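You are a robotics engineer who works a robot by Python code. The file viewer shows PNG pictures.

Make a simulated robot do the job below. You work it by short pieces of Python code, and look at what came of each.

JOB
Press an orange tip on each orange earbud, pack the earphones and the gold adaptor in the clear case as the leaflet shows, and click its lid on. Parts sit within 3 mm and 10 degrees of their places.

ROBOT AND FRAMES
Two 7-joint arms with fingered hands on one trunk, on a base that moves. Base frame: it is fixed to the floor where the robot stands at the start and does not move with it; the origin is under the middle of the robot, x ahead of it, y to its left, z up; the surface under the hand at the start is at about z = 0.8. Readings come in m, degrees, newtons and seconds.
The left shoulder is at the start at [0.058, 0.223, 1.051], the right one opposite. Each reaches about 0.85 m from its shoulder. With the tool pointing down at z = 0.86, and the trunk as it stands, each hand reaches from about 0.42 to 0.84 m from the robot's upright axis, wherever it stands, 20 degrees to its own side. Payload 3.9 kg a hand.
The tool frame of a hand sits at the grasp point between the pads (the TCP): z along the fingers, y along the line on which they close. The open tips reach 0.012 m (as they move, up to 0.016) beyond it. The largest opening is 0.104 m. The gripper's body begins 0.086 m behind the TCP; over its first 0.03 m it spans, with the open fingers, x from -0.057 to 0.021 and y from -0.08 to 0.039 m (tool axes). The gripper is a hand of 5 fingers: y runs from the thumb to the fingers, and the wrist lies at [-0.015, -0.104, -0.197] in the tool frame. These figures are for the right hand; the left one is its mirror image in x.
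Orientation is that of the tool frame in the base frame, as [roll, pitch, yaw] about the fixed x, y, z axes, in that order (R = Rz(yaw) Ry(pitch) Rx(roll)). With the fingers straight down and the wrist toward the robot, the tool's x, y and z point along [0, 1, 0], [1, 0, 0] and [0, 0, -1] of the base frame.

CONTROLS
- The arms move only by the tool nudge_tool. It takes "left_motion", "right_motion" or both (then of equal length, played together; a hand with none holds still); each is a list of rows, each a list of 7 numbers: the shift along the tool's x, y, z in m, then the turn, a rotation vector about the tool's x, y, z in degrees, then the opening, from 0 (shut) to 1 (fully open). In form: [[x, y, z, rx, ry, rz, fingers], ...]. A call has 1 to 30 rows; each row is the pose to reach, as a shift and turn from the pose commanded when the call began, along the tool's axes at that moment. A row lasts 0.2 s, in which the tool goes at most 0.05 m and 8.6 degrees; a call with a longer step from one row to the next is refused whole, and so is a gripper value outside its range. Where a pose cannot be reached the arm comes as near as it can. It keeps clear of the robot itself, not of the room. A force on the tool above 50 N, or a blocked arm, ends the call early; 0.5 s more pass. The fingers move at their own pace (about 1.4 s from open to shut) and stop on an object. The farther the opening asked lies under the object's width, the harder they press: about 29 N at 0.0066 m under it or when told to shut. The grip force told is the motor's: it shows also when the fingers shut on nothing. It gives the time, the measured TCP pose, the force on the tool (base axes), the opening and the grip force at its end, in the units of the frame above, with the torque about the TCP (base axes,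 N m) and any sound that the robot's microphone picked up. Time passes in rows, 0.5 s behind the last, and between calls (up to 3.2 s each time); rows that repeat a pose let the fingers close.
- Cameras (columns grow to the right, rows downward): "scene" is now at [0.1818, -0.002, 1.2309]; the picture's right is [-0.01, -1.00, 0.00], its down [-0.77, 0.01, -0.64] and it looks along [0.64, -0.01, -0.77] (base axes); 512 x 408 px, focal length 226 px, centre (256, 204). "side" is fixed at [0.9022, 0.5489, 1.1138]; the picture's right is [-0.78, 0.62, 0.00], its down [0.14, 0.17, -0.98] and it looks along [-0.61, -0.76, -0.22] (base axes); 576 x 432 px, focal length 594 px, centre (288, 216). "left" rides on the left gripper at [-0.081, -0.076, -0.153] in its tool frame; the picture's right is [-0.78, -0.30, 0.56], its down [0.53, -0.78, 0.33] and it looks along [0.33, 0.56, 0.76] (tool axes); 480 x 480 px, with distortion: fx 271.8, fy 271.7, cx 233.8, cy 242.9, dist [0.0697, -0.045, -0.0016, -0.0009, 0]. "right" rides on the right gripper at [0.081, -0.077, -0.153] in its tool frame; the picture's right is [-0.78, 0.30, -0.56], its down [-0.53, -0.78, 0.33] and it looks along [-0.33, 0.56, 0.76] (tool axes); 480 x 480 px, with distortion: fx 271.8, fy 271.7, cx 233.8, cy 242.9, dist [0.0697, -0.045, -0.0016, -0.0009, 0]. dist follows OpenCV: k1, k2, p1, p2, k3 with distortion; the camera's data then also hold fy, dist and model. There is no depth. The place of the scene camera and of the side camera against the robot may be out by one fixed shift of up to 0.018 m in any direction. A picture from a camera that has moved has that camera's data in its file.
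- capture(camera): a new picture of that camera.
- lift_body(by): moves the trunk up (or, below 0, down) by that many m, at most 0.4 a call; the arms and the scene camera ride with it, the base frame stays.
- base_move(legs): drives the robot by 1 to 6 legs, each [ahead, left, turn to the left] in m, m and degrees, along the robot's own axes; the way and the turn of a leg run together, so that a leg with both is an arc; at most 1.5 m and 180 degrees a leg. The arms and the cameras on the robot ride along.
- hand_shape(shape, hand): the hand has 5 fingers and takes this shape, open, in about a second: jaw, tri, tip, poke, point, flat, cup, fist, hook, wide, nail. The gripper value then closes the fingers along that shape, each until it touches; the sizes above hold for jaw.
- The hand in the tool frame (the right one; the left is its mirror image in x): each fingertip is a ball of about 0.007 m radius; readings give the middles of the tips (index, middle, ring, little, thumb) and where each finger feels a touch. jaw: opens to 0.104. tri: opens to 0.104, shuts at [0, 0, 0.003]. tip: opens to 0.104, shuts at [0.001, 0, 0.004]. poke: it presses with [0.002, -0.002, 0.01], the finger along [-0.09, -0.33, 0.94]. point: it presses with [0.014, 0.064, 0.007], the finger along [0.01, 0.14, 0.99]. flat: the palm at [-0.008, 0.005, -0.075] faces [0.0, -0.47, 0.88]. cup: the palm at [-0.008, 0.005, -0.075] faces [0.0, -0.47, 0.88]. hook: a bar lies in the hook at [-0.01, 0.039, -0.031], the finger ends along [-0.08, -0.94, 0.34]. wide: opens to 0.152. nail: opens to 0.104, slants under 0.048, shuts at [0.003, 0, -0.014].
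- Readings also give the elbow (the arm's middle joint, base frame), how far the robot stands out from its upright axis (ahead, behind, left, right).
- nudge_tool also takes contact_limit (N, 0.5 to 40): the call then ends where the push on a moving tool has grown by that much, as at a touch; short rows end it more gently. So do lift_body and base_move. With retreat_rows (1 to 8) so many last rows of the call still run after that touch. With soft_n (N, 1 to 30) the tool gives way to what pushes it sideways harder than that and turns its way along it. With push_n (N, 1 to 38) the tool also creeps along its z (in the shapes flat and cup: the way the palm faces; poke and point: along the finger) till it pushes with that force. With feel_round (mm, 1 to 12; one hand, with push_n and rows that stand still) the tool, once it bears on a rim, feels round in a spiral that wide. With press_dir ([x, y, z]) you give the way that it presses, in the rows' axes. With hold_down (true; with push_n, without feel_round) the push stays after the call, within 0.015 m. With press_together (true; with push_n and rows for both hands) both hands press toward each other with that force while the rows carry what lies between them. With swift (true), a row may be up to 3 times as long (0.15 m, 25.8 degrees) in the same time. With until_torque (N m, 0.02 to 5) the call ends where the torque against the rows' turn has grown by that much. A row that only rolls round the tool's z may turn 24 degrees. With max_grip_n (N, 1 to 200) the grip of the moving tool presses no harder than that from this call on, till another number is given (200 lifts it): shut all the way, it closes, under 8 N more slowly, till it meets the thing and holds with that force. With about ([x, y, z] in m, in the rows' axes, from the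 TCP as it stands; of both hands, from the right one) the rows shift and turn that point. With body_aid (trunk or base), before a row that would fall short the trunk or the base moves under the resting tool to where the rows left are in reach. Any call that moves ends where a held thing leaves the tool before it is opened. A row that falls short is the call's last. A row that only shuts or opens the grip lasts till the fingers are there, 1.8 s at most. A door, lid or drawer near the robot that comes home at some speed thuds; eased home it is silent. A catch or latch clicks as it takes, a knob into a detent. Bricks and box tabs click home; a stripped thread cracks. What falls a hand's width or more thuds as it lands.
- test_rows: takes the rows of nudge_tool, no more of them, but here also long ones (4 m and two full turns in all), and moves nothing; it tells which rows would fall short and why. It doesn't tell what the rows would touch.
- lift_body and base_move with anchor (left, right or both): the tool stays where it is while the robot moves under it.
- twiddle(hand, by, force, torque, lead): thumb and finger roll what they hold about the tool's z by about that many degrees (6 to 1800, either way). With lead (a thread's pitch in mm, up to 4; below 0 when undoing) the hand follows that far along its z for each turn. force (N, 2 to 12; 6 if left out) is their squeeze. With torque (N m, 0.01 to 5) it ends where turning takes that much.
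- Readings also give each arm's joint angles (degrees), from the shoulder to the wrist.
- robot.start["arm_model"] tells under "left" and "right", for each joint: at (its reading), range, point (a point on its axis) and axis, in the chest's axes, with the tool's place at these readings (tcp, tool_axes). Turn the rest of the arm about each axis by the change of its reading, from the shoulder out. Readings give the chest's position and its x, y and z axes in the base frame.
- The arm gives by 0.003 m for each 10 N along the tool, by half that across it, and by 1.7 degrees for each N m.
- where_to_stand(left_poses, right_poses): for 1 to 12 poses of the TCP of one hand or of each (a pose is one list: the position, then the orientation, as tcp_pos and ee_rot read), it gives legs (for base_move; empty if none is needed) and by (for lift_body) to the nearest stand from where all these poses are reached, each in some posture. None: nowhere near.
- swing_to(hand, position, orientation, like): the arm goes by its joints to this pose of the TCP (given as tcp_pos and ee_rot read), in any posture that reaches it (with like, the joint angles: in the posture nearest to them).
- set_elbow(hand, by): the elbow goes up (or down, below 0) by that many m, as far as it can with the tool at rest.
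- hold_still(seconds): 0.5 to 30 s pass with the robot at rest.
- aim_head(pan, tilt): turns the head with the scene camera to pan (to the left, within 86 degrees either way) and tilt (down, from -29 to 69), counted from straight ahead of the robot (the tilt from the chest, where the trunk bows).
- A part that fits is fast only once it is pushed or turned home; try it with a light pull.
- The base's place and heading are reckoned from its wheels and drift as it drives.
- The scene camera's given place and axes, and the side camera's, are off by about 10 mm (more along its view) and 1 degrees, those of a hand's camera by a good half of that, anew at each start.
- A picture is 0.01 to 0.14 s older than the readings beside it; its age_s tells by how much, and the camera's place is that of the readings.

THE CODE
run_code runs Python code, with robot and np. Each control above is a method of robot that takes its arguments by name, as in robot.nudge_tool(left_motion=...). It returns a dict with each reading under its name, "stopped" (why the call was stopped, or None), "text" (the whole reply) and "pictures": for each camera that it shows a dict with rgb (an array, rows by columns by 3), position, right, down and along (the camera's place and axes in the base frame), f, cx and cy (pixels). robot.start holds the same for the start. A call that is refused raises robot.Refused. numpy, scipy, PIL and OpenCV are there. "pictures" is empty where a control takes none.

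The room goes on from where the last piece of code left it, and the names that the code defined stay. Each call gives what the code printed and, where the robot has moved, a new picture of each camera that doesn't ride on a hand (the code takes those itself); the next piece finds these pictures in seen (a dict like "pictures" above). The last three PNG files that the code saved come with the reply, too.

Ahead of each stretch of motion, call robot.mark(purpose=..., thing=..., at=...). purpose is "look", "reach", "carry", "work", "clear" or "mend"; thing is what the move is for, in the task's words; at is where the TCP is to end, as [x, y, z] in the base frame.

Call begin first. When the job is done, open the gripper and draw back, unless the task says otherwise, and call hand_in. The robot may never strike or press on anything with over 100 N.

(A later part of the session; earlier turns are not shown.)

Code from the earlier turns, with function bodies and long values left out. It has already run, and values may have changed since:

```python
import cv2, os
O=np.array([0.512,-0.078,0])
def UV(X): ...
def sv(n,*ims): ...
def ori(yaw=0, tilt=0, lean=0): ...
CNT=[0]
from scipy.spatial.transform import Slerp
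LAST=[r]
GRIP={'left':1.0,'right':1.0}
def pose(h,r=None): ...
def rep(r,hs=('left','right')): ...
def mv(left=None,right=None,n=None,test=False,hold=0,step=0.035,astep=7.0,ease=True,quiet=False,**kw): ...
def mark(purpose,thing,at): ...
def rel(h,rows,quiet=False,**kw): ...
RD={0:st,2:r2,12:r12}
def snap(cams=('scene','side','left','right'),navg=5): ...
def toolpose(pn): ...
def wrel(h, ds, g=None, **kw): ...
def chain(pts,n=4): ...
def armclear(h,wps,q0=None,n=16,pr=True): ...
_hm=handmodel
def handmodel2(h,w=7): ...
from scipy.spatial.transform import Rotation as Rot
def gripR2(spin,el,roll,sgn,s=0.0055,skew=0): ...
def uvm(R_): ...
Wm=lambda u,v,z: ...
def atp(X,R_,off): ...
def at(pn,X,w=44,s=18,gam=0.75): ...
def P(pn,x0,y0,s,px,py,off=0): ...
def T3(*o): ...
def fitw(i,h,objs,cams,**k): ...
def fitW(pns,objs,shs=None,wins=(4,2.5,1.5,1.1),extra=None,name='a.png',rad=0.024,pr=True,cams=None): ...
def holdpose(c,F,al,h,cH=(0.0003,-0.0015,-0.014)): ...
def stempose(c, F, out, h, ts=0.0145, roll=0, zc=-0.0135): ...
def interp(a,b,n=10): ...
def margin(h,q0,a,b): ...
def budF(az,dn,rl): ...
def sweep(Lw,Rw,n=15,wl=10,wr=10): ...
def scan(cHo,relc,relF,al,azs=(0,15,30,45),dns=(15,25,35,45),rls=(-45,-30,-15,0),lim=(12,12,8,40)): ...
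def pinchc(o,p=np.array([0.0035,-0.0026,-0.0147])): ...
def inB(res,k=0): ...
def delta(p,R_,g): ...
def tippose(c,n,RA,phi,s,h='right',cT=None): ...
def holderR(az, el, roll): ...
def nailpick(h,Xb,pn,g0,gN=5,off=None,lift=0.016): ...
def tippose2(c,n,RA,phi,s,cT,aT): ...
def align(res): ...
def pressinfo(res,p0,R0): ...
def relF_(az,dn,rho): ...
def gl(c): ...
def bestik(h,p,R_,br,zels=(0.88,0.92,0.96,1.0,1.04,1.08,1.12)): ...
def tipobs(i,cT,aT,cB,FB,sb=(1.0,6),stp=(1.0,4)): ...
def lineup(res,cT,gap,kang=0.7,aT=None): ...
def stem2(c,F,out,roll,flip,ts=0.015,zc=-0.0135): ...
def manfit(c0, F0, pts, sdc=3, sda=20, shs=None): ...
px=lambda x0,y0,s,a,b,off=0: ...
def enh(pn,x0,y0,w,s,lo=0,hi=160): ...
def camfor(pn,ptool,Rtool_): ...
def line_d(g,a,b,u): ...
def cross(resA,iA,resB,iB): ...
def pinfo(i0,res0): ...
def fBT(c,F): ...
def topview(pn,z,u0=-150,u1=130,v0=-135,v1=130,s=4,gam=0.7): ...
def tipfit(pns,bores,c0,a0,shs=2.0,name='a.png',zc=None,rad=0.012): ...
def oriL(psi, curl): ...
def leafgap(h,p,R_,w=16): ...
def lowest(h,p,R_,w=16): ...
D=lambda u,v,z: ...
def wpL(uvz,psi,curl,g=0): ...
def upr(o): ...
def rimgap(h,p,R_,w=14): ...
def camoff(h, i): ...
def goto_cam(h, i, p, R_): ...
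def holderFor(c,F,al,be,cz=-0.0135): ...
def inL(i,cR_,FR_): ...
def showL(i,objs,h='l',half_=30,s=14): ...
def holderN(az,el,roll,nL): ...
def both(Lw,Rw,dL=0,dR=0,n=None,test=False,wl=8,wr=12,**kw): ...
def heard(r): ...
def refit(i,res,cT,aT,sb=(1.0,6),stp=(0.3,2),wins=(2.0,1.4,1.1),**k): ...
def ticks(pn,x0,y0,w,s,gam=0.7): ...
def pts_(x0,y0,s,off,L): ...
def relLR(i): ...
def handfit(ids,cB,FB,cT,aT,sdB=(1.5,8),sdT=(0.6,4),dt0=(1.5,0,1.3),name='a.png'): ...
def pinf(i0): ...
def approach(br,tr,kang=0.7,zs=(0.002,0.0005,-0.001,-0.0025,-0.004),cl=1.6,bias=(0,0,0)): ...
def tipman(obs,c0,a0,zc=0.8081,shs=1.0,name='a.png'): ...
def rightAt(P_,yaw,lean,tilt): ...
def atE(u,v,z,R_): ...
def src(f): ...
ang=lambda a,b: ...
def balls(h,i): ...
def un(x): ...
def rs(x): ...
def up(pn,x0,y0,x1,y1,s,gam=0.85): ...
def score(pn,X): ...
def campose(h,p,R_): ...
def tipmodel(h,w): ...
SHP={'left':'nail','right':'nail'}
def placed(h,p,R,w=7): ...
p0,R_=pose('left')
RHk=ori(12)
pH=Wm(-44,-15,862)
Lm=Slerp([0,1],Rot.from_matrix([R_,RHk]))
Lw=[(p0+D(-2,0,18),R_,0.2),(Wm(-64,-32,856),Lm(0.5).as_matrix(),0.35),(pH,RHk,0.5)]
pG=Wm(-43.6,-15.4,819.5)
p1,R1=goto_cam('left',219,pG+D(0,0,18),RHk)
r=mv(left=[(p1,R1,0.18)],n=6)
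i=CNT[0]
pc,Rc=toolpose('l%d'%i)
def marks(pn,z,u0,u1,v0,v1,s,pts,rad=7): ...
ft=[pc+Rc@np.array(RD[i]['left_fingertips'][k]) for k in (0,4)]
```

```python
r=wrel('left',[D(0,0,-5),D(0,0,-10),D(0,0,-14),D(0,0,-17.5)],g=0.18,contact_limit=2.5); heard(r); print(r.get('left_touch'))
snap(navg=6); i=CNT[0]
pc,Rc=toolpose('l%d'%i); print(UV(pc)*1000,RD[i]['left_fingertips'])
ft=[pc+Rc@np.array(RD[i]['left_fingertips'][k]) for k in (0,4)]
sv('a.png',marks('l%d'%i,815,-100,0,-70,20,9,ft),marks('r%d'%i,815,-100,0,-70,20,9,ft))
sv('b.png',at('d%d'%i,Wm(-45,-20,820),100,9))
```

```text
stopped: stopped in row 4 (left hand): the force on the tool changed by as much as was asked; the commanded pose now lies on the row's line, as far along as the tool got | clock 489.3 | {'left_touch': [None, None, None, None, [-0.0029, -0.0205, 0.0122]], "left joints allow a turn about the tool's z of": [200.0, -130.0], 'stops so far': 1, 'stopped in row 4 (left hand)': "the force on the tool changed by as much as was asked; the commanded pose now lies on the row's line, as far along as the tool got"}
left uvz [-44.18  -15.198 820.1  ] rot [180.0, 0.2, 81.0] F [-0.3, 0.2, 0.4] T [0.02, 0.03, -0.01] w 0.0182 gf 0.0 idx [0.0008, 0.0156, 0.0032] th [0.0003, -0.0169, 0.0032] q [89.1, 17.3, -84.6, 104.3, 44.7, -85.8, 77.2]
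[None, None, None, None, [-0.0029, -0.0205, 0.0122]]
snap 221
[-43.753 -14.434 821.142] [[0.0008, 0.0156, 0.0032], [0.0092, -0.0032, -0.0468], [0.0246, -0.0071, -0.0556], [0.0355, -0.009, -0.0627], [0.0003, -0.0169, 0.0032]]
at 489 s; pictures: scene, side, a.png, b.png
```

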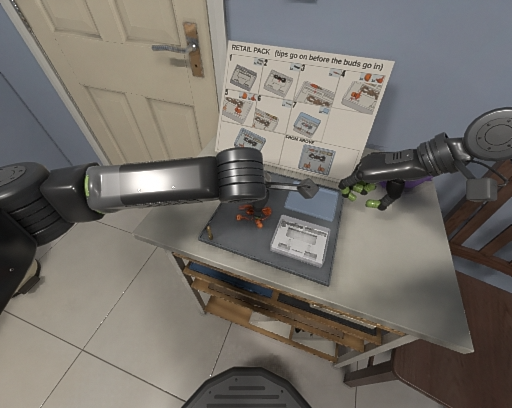

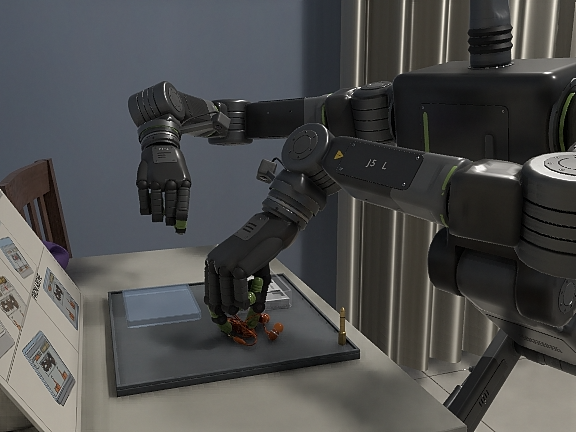

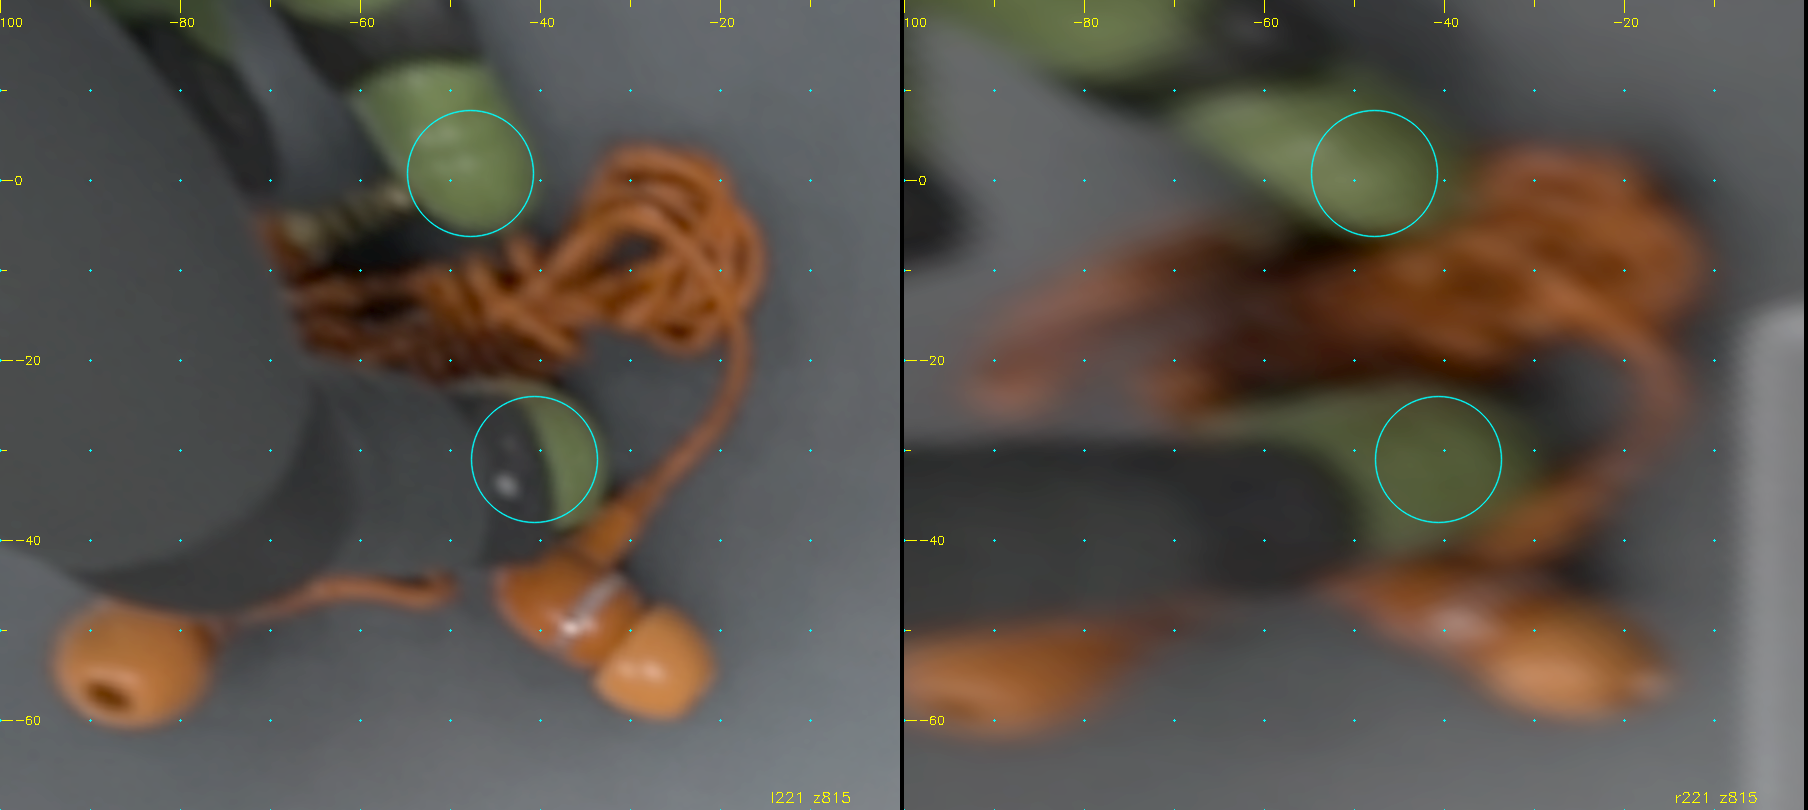

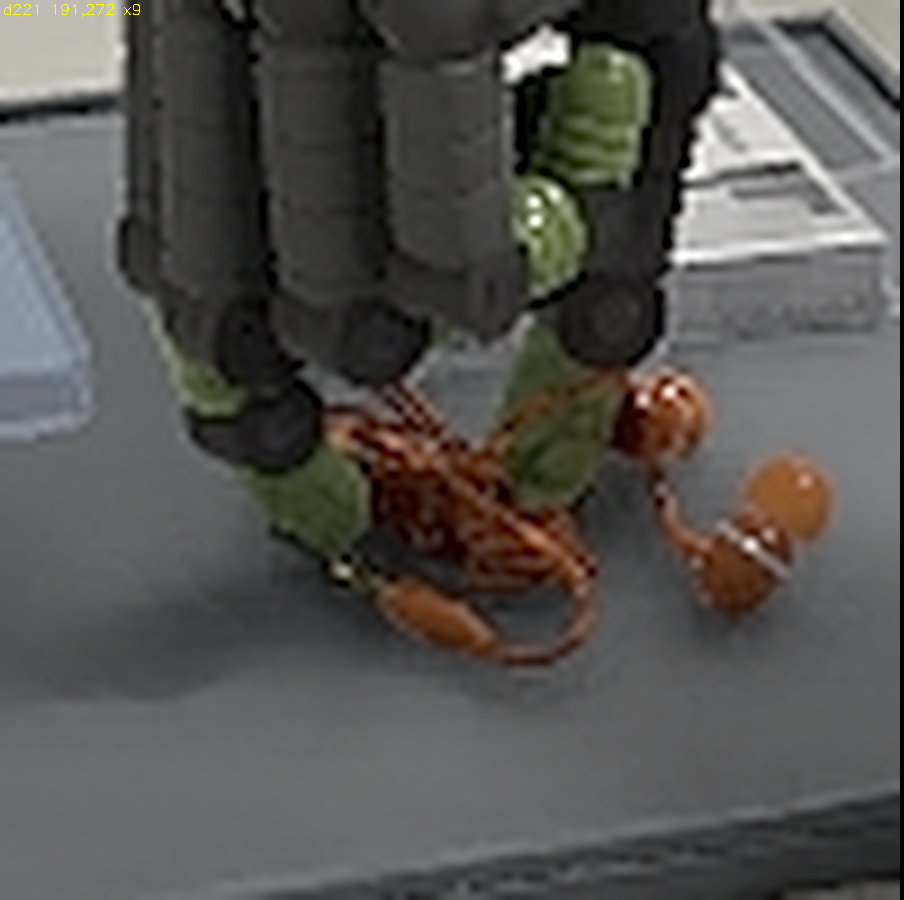

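```python
r=rel('left',[[0]*7]*2,max_grip_n=7); heard(r); print(r.get('left_touch'))
snap(navg=6); i=CNT[0]
pc,Rc=toolpose('l%d'%i)
ft=[pc+Rc@np.array(RD[i]['left_fingertips'][k]) for k in (0,4)]
sv('a.png',marks('l%d'%i,815,-100,0,-70,20,9,ft),at('d%d'%i,Wm(-45,-20,820),100,8))
```

```text
stopped: None | clock 490.4 | {'left_mean force': [-0.22, -0.05, 0.56], 'left_touch': [[-0.0024, 0.0071, 0.0045], None, None, None, [0.0008, -0.0054, 0.0026]], 'right_mean force': [-0.09, 0.13, 0.19], "left joints allow a turn about the tool's z of": [200.0, -130.0], 'stops so far': 1}
left uvz [-44.415 -14.859 820.2  ] rot [179.9, 0.2, 81.0] F [-0.3, 0.7, -0.1] T [-0.01, -0.01, 0.0] w 0.0105 gf 3.2 idx [-0.0014, 0.0119, 0.0044] th [0.0012, -0.012, 0.0028] q [89.1, 17.3, -84.6, 104.3, 44.7, -85.7, 77.1]
[[-0.0024, 0.0071, 0.0045], None, None, None, [0.0008, -0.0054, 0.0026]]
snap 222
at 491 s; pictures: scene, side, a.png
```

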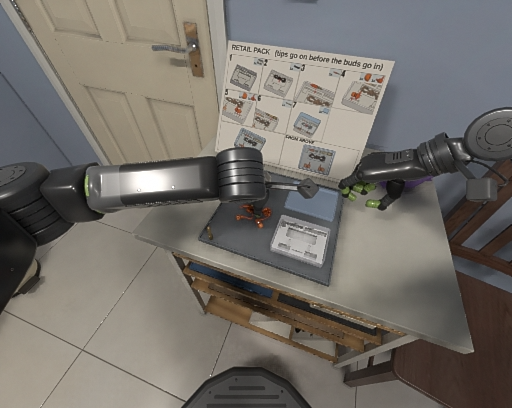

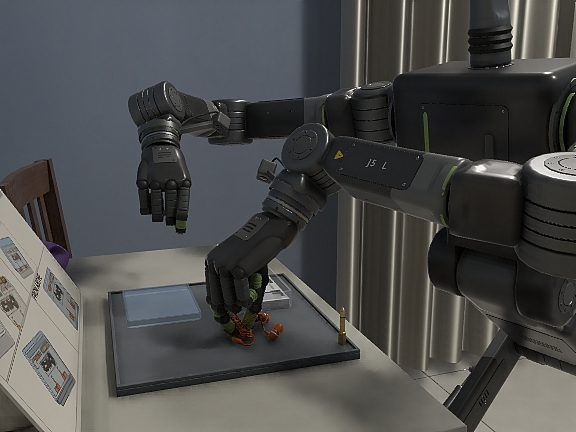

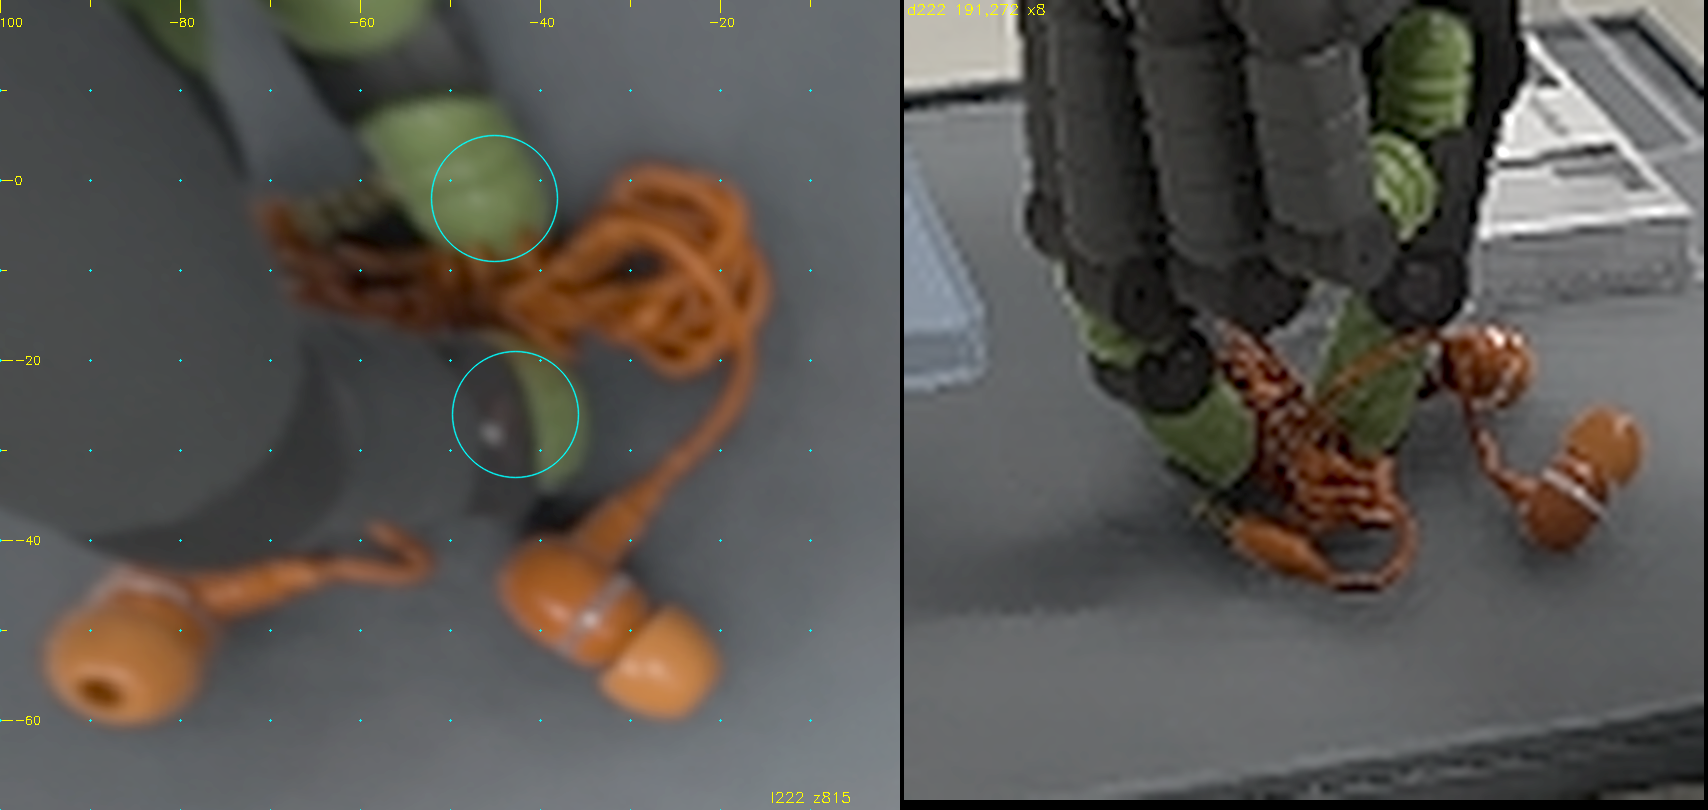

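```python
p0,R_=pose('left')
mark('carry','earphones',Wm(68.8,-50.6,830))
Lw=[(p0+D(0,0,14),R_,0),(Wm(-40,-20,860),ori(9),0),(Wm(-30,-28,884),ori(6),0)]
r=mv(left=Lw,n=9); heard(r); print(r.get('left_touch'))
r=robot.hold_still(seconds=0.5) if False else r
snap(navg=4); i=CNT[0]
X=Wm(-30,-35,860)
sv('a.png',at('l%d'%i,X,230,4),at('r%d'%i,X,130,7)); sv('b.png',at('d%d'%i,X,130,7),at('s%d'%i,X,90,10))
```

```text
stopped: None | clock 492.9 | {'left_touch': [[-0.0033, 0.0069, 0.0044], None, None, None, [0.0003, -0.0064, 0.0037]], "left joints allow a turn about the tool's z of": [190.0, -130.0], 'stops so far': 1}
left uvz [-29.311 -26.256 884.7  ] rot [-180.0, 0.0, 75.7] F [-0.6, 0.2, 0.0] T [0.01, 0.01, 0.01] w 0.0098 gf 2.9 idx [-0.0014, 0.0119, 0.0044] th [-0.0005, -0.012, 0.0029] q [94.3, 16.6, -79.0, 106.9, 52.3, -89.7, 72.0]
[[-0.0033, 0.0069, 0.0044], None, None, None, [0.0003, -0.0064, 0.0037]]
snap 223
at 493 s; pictures: scene, side, a.png, b.png
```

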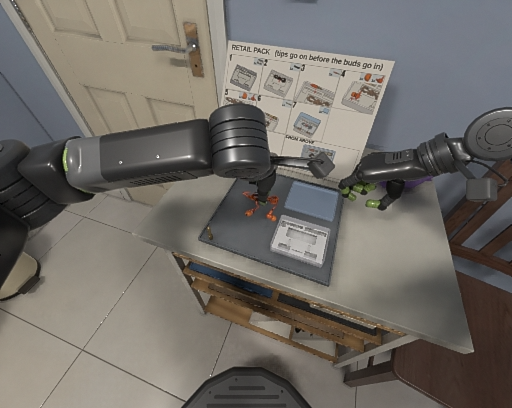

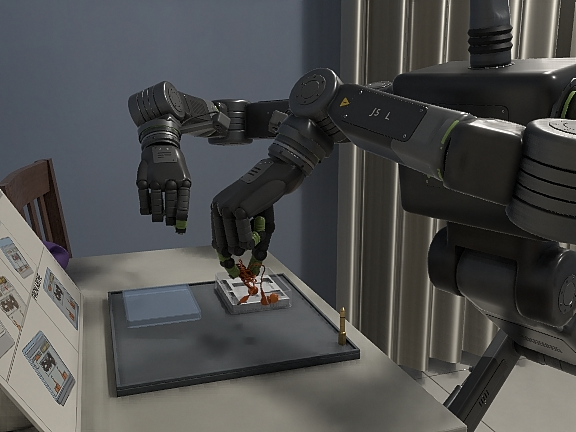

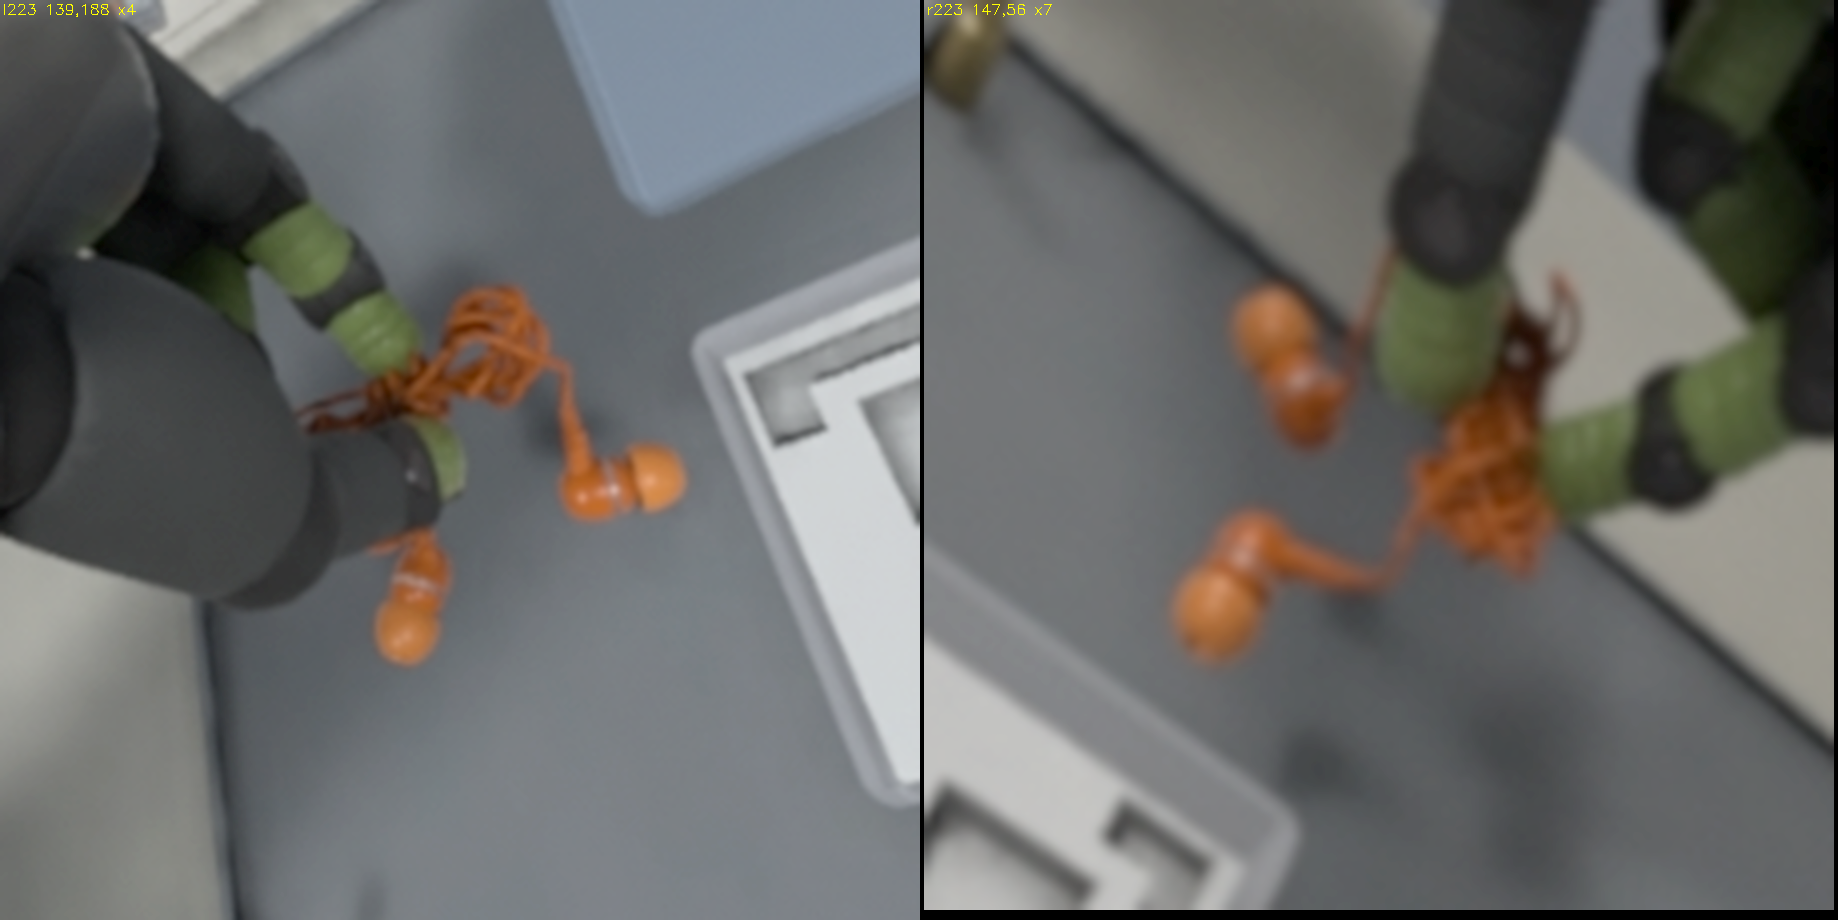

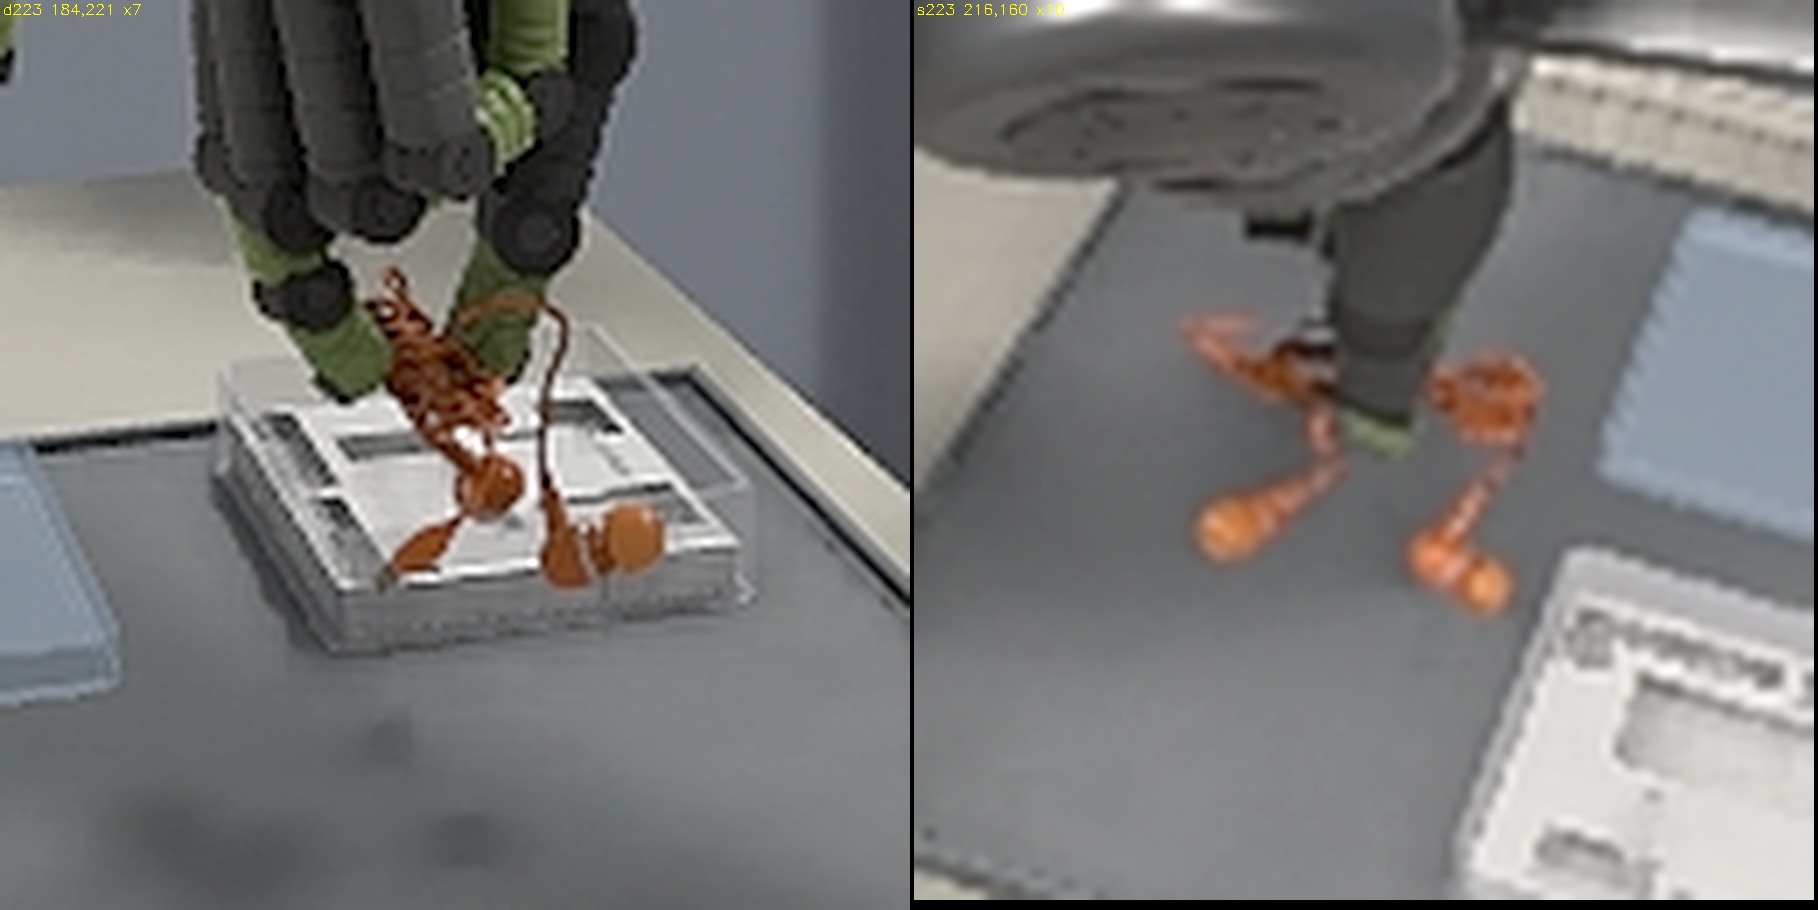

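```python
snap(navg=8); i=CNT[0]
sv('a.png',ticks('l%d'%i,205,250,115,8),ticks('r%d'%i,170,75,92,10)); sv('b.png',ticks('d%d'%i,215,250,75,12),ticks('s%d'%i,236,182,50,18))
```

```text
snap 224
at 494 s; pictures: a.png, b.png
```

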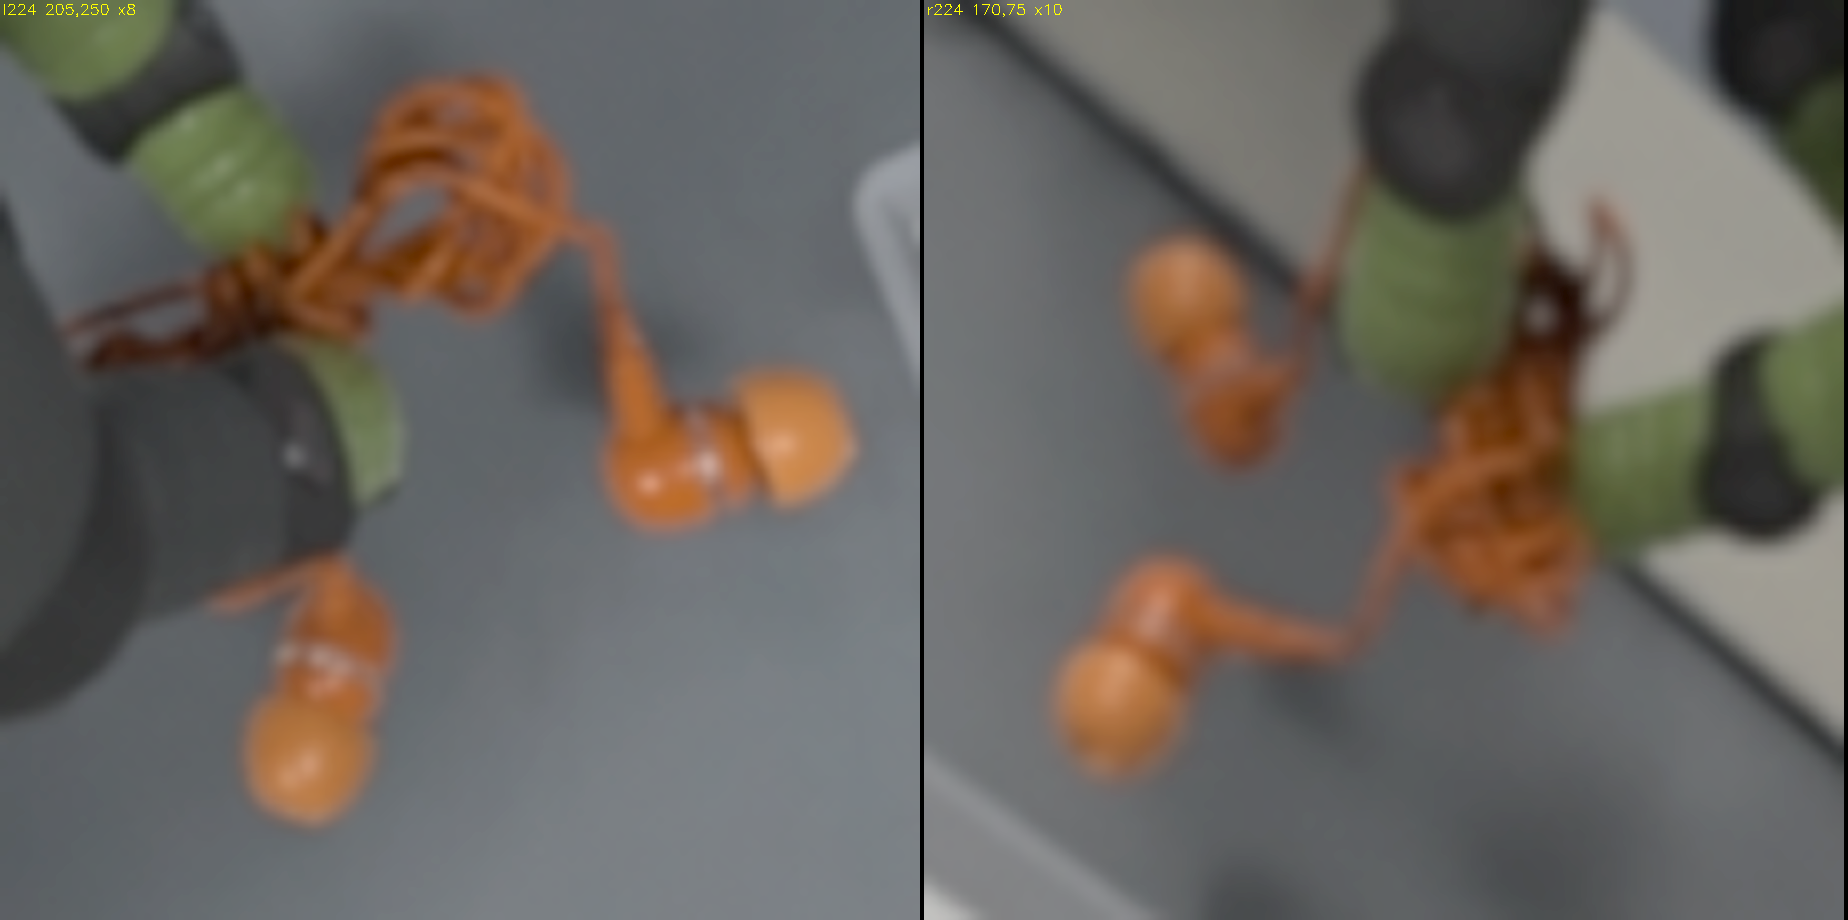

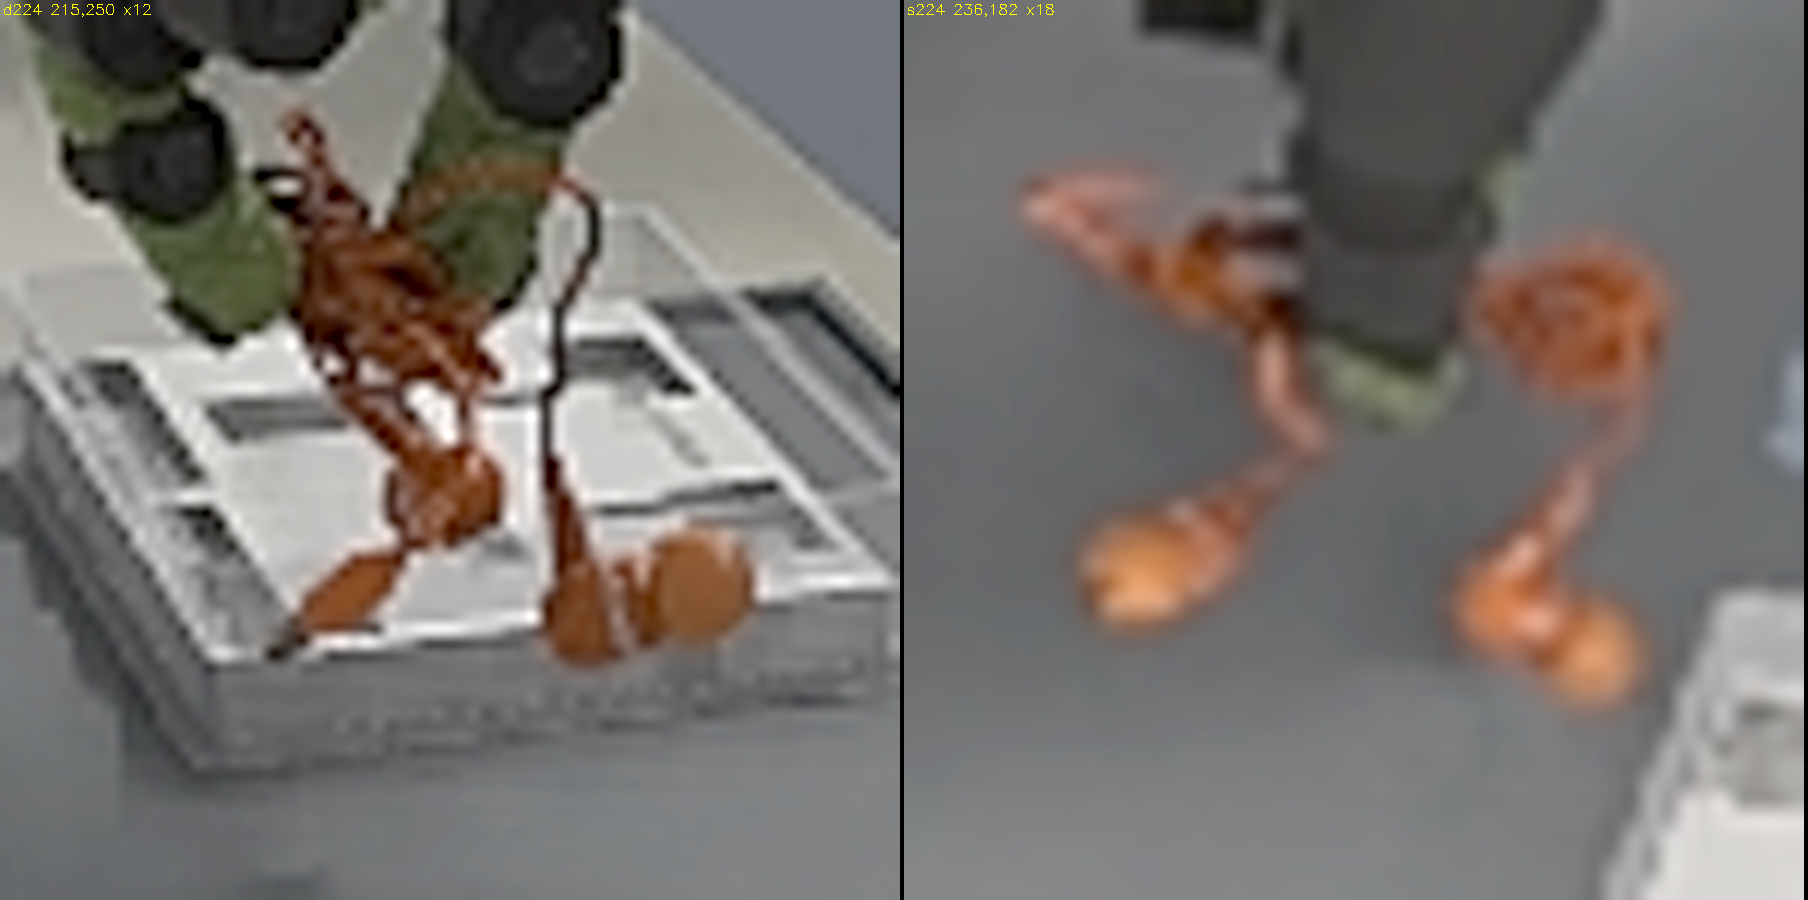

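```python
L_=lambda a,b:P('l224',205,250,8,a,b); R__=lambda a,b:P('r224',170,75,10,a,b,924); D_=lambda a,b:P('d224',215,250,12,a,b); S_=lambda a,b:P('s224',236,182,18,a,b,904)
pc,Rc=toolpose('l224'); print('TCP',UV(pc)*1000)
def T(name,*o):
    print(name,end=' '); X=T3(*o); print('    rel',(UV(O+X-pc)*1000-[0,0,O[2]*1000]).round(1)); return X
print(O)
rh=T('Rhead',L_(665,472),R__(1165,605),D_(445,495),S_(1505,600))
rt_=T('Rtip',L_(795,438),R__(1118,708),S_(1595,660))
rs_=T('Rstem',L_(612,295),R__(1345,645),S_(1590,465))
lh=T('Lhead',L_(340,640),R__(1235,420),D_(590,615),S_(1210,550))
lt=T('Ltip',L_(308,757),R__(1187,295),D_(700,585),S_(1135,575))
ls=T('Lstem',R__(1305,310),D_(552,455),S_(1285,470))
pb=T('plug body',D_(352,592),S_(1205,272))
hb=T('hank big',L_(470,195),R__(1495,540),S_(1580,315))
```

```text
TCP [-28.773 -27.324 885.393]
[ 0.512 -0.078  0.   ]
Rhead [-10.2 -43.2 846.5] [[-0.2, -1.2], [0.4, 0.6], [0.9, -0.2], [-0.1, 0.1]]
    rel [ 18.6 -15.9 -38.9]
Rtip [  1.6 -43.5 841.5] [[0.3, -1.0], [-0.8, -0.3], [-0.2, -0.2]]
    rel [ 30.4 -16.2 -43.9]
Rstem [ -4.9 -29.5 859.8] [[-0.3, -2.2], [-1.3, -0.6], [-0.3, 0.0]]
    rel [ 23.9  -2.2 -25.6]
Lhead [-47.9 -47.3 845.5] [[1.5, -0.8], [-0.3, -1.0], [-0.2, 0.3], [-0.3, -0.3]]
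    rel [-19.1 -20.  -39.9]
Ltip [-53.1 -57.8 849.7] [[0.3, -0.5], [-0.3, -0.3], [-0.1, 0.1], [-0.1, -0.1]]
    rel [-24.4 -30.5 -35.7]
Lstem [-39.7 -46.3 862.7] [[-0.4, 2.5], [0.2, -1.6], [-0.8, -0.1]]
    rel [-10.9 -18.9 -22.7]
plug body [-60.9 -17.5 858. ] [[-1.4, -0.9], [-0.6, 0.7]]
    rel [-32.1   9.8 -27.4]
hank big [ -9.  -23.1 877.7] [[-0.9, -1.4], [-0.3, -0.4], [-0.0, 0.4]]
    rel [19.8  4.2 -7.7]
at 494 s; pictures: none, as the robot has not moved
```

```python
Lw=[(Wm(0,-44,896),ori(3),0),(Wm(45,-63,896),ori(-1),0),(Wm(73,-68,888),ori(-3),0)]
sweep(Lw,None); g_=armclear('left',Lw)
r=mv(left=Lw,n=12); heard(r); print(r.get('left_touch'))
snap(navg=6); i=CNT[0]
X=Wm(70,-70,850)
sv('a.png',at('l%d'%i,X,230,4),at('r%d'%i,X,180,5)); sv('b.png',at('d%d'%i,X,100,9),at('s%d'%i,X,75,12))
```

```text
hands [122, 124, 119, 114, 109, 103, 97, 91, 86, 81, 77, 72, 67, 64, 61] Lcurl-Rindex
env [60, 60, 60, 60, 60, np.float64(52.00000000000004), np.float64(52.00000000000004), np.float64(52.00000000000004), np.float64(52.00000000000004), np.float64(52.00000000000004), np.float64(51.133772713893634), np.float64(49.00870190288054), np.float64(47.08199552366465), np.float64(45.39773456108986), np.float64(44.00000000000004)]
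left forearm-table min 174 (row 15) end 174 | margin min 22 end 22 | elbow z end 1.031 [ 95.   4. -80. 108.  53. -93.  76.]
stopped: None | clock 496.7 | {'left_touch': [[-0.0028, 0.0072, 0.0043], None, None, None, [0.0, -0.0061, 0.0036]], "left joints allow a turn about the tool's z of": [180.0, -90.0], 'stops so far': 1}
left uvz [ 72.777 -70.101 887.3  ] rot [179.9, -0.2, 66.5] F [-0.1, 0.0, 0.4] T [-0.01, 0.0, 0.02] w 0.0098 gf 3.1 idx [-0.0014, 0.0119, 0.0044] th [-0.0005, -0.012, 0.0029] q [95.8, 4.4, -80.7, 109.4, 52.8, -92.5, 77.1]
[[-0.0028, 0.0072, 0.0043], None, None, None, [0.0, -0.0061, 0.0036]]
snap 225
at 497 s; pictures: scene, side, a.png, b.png
```

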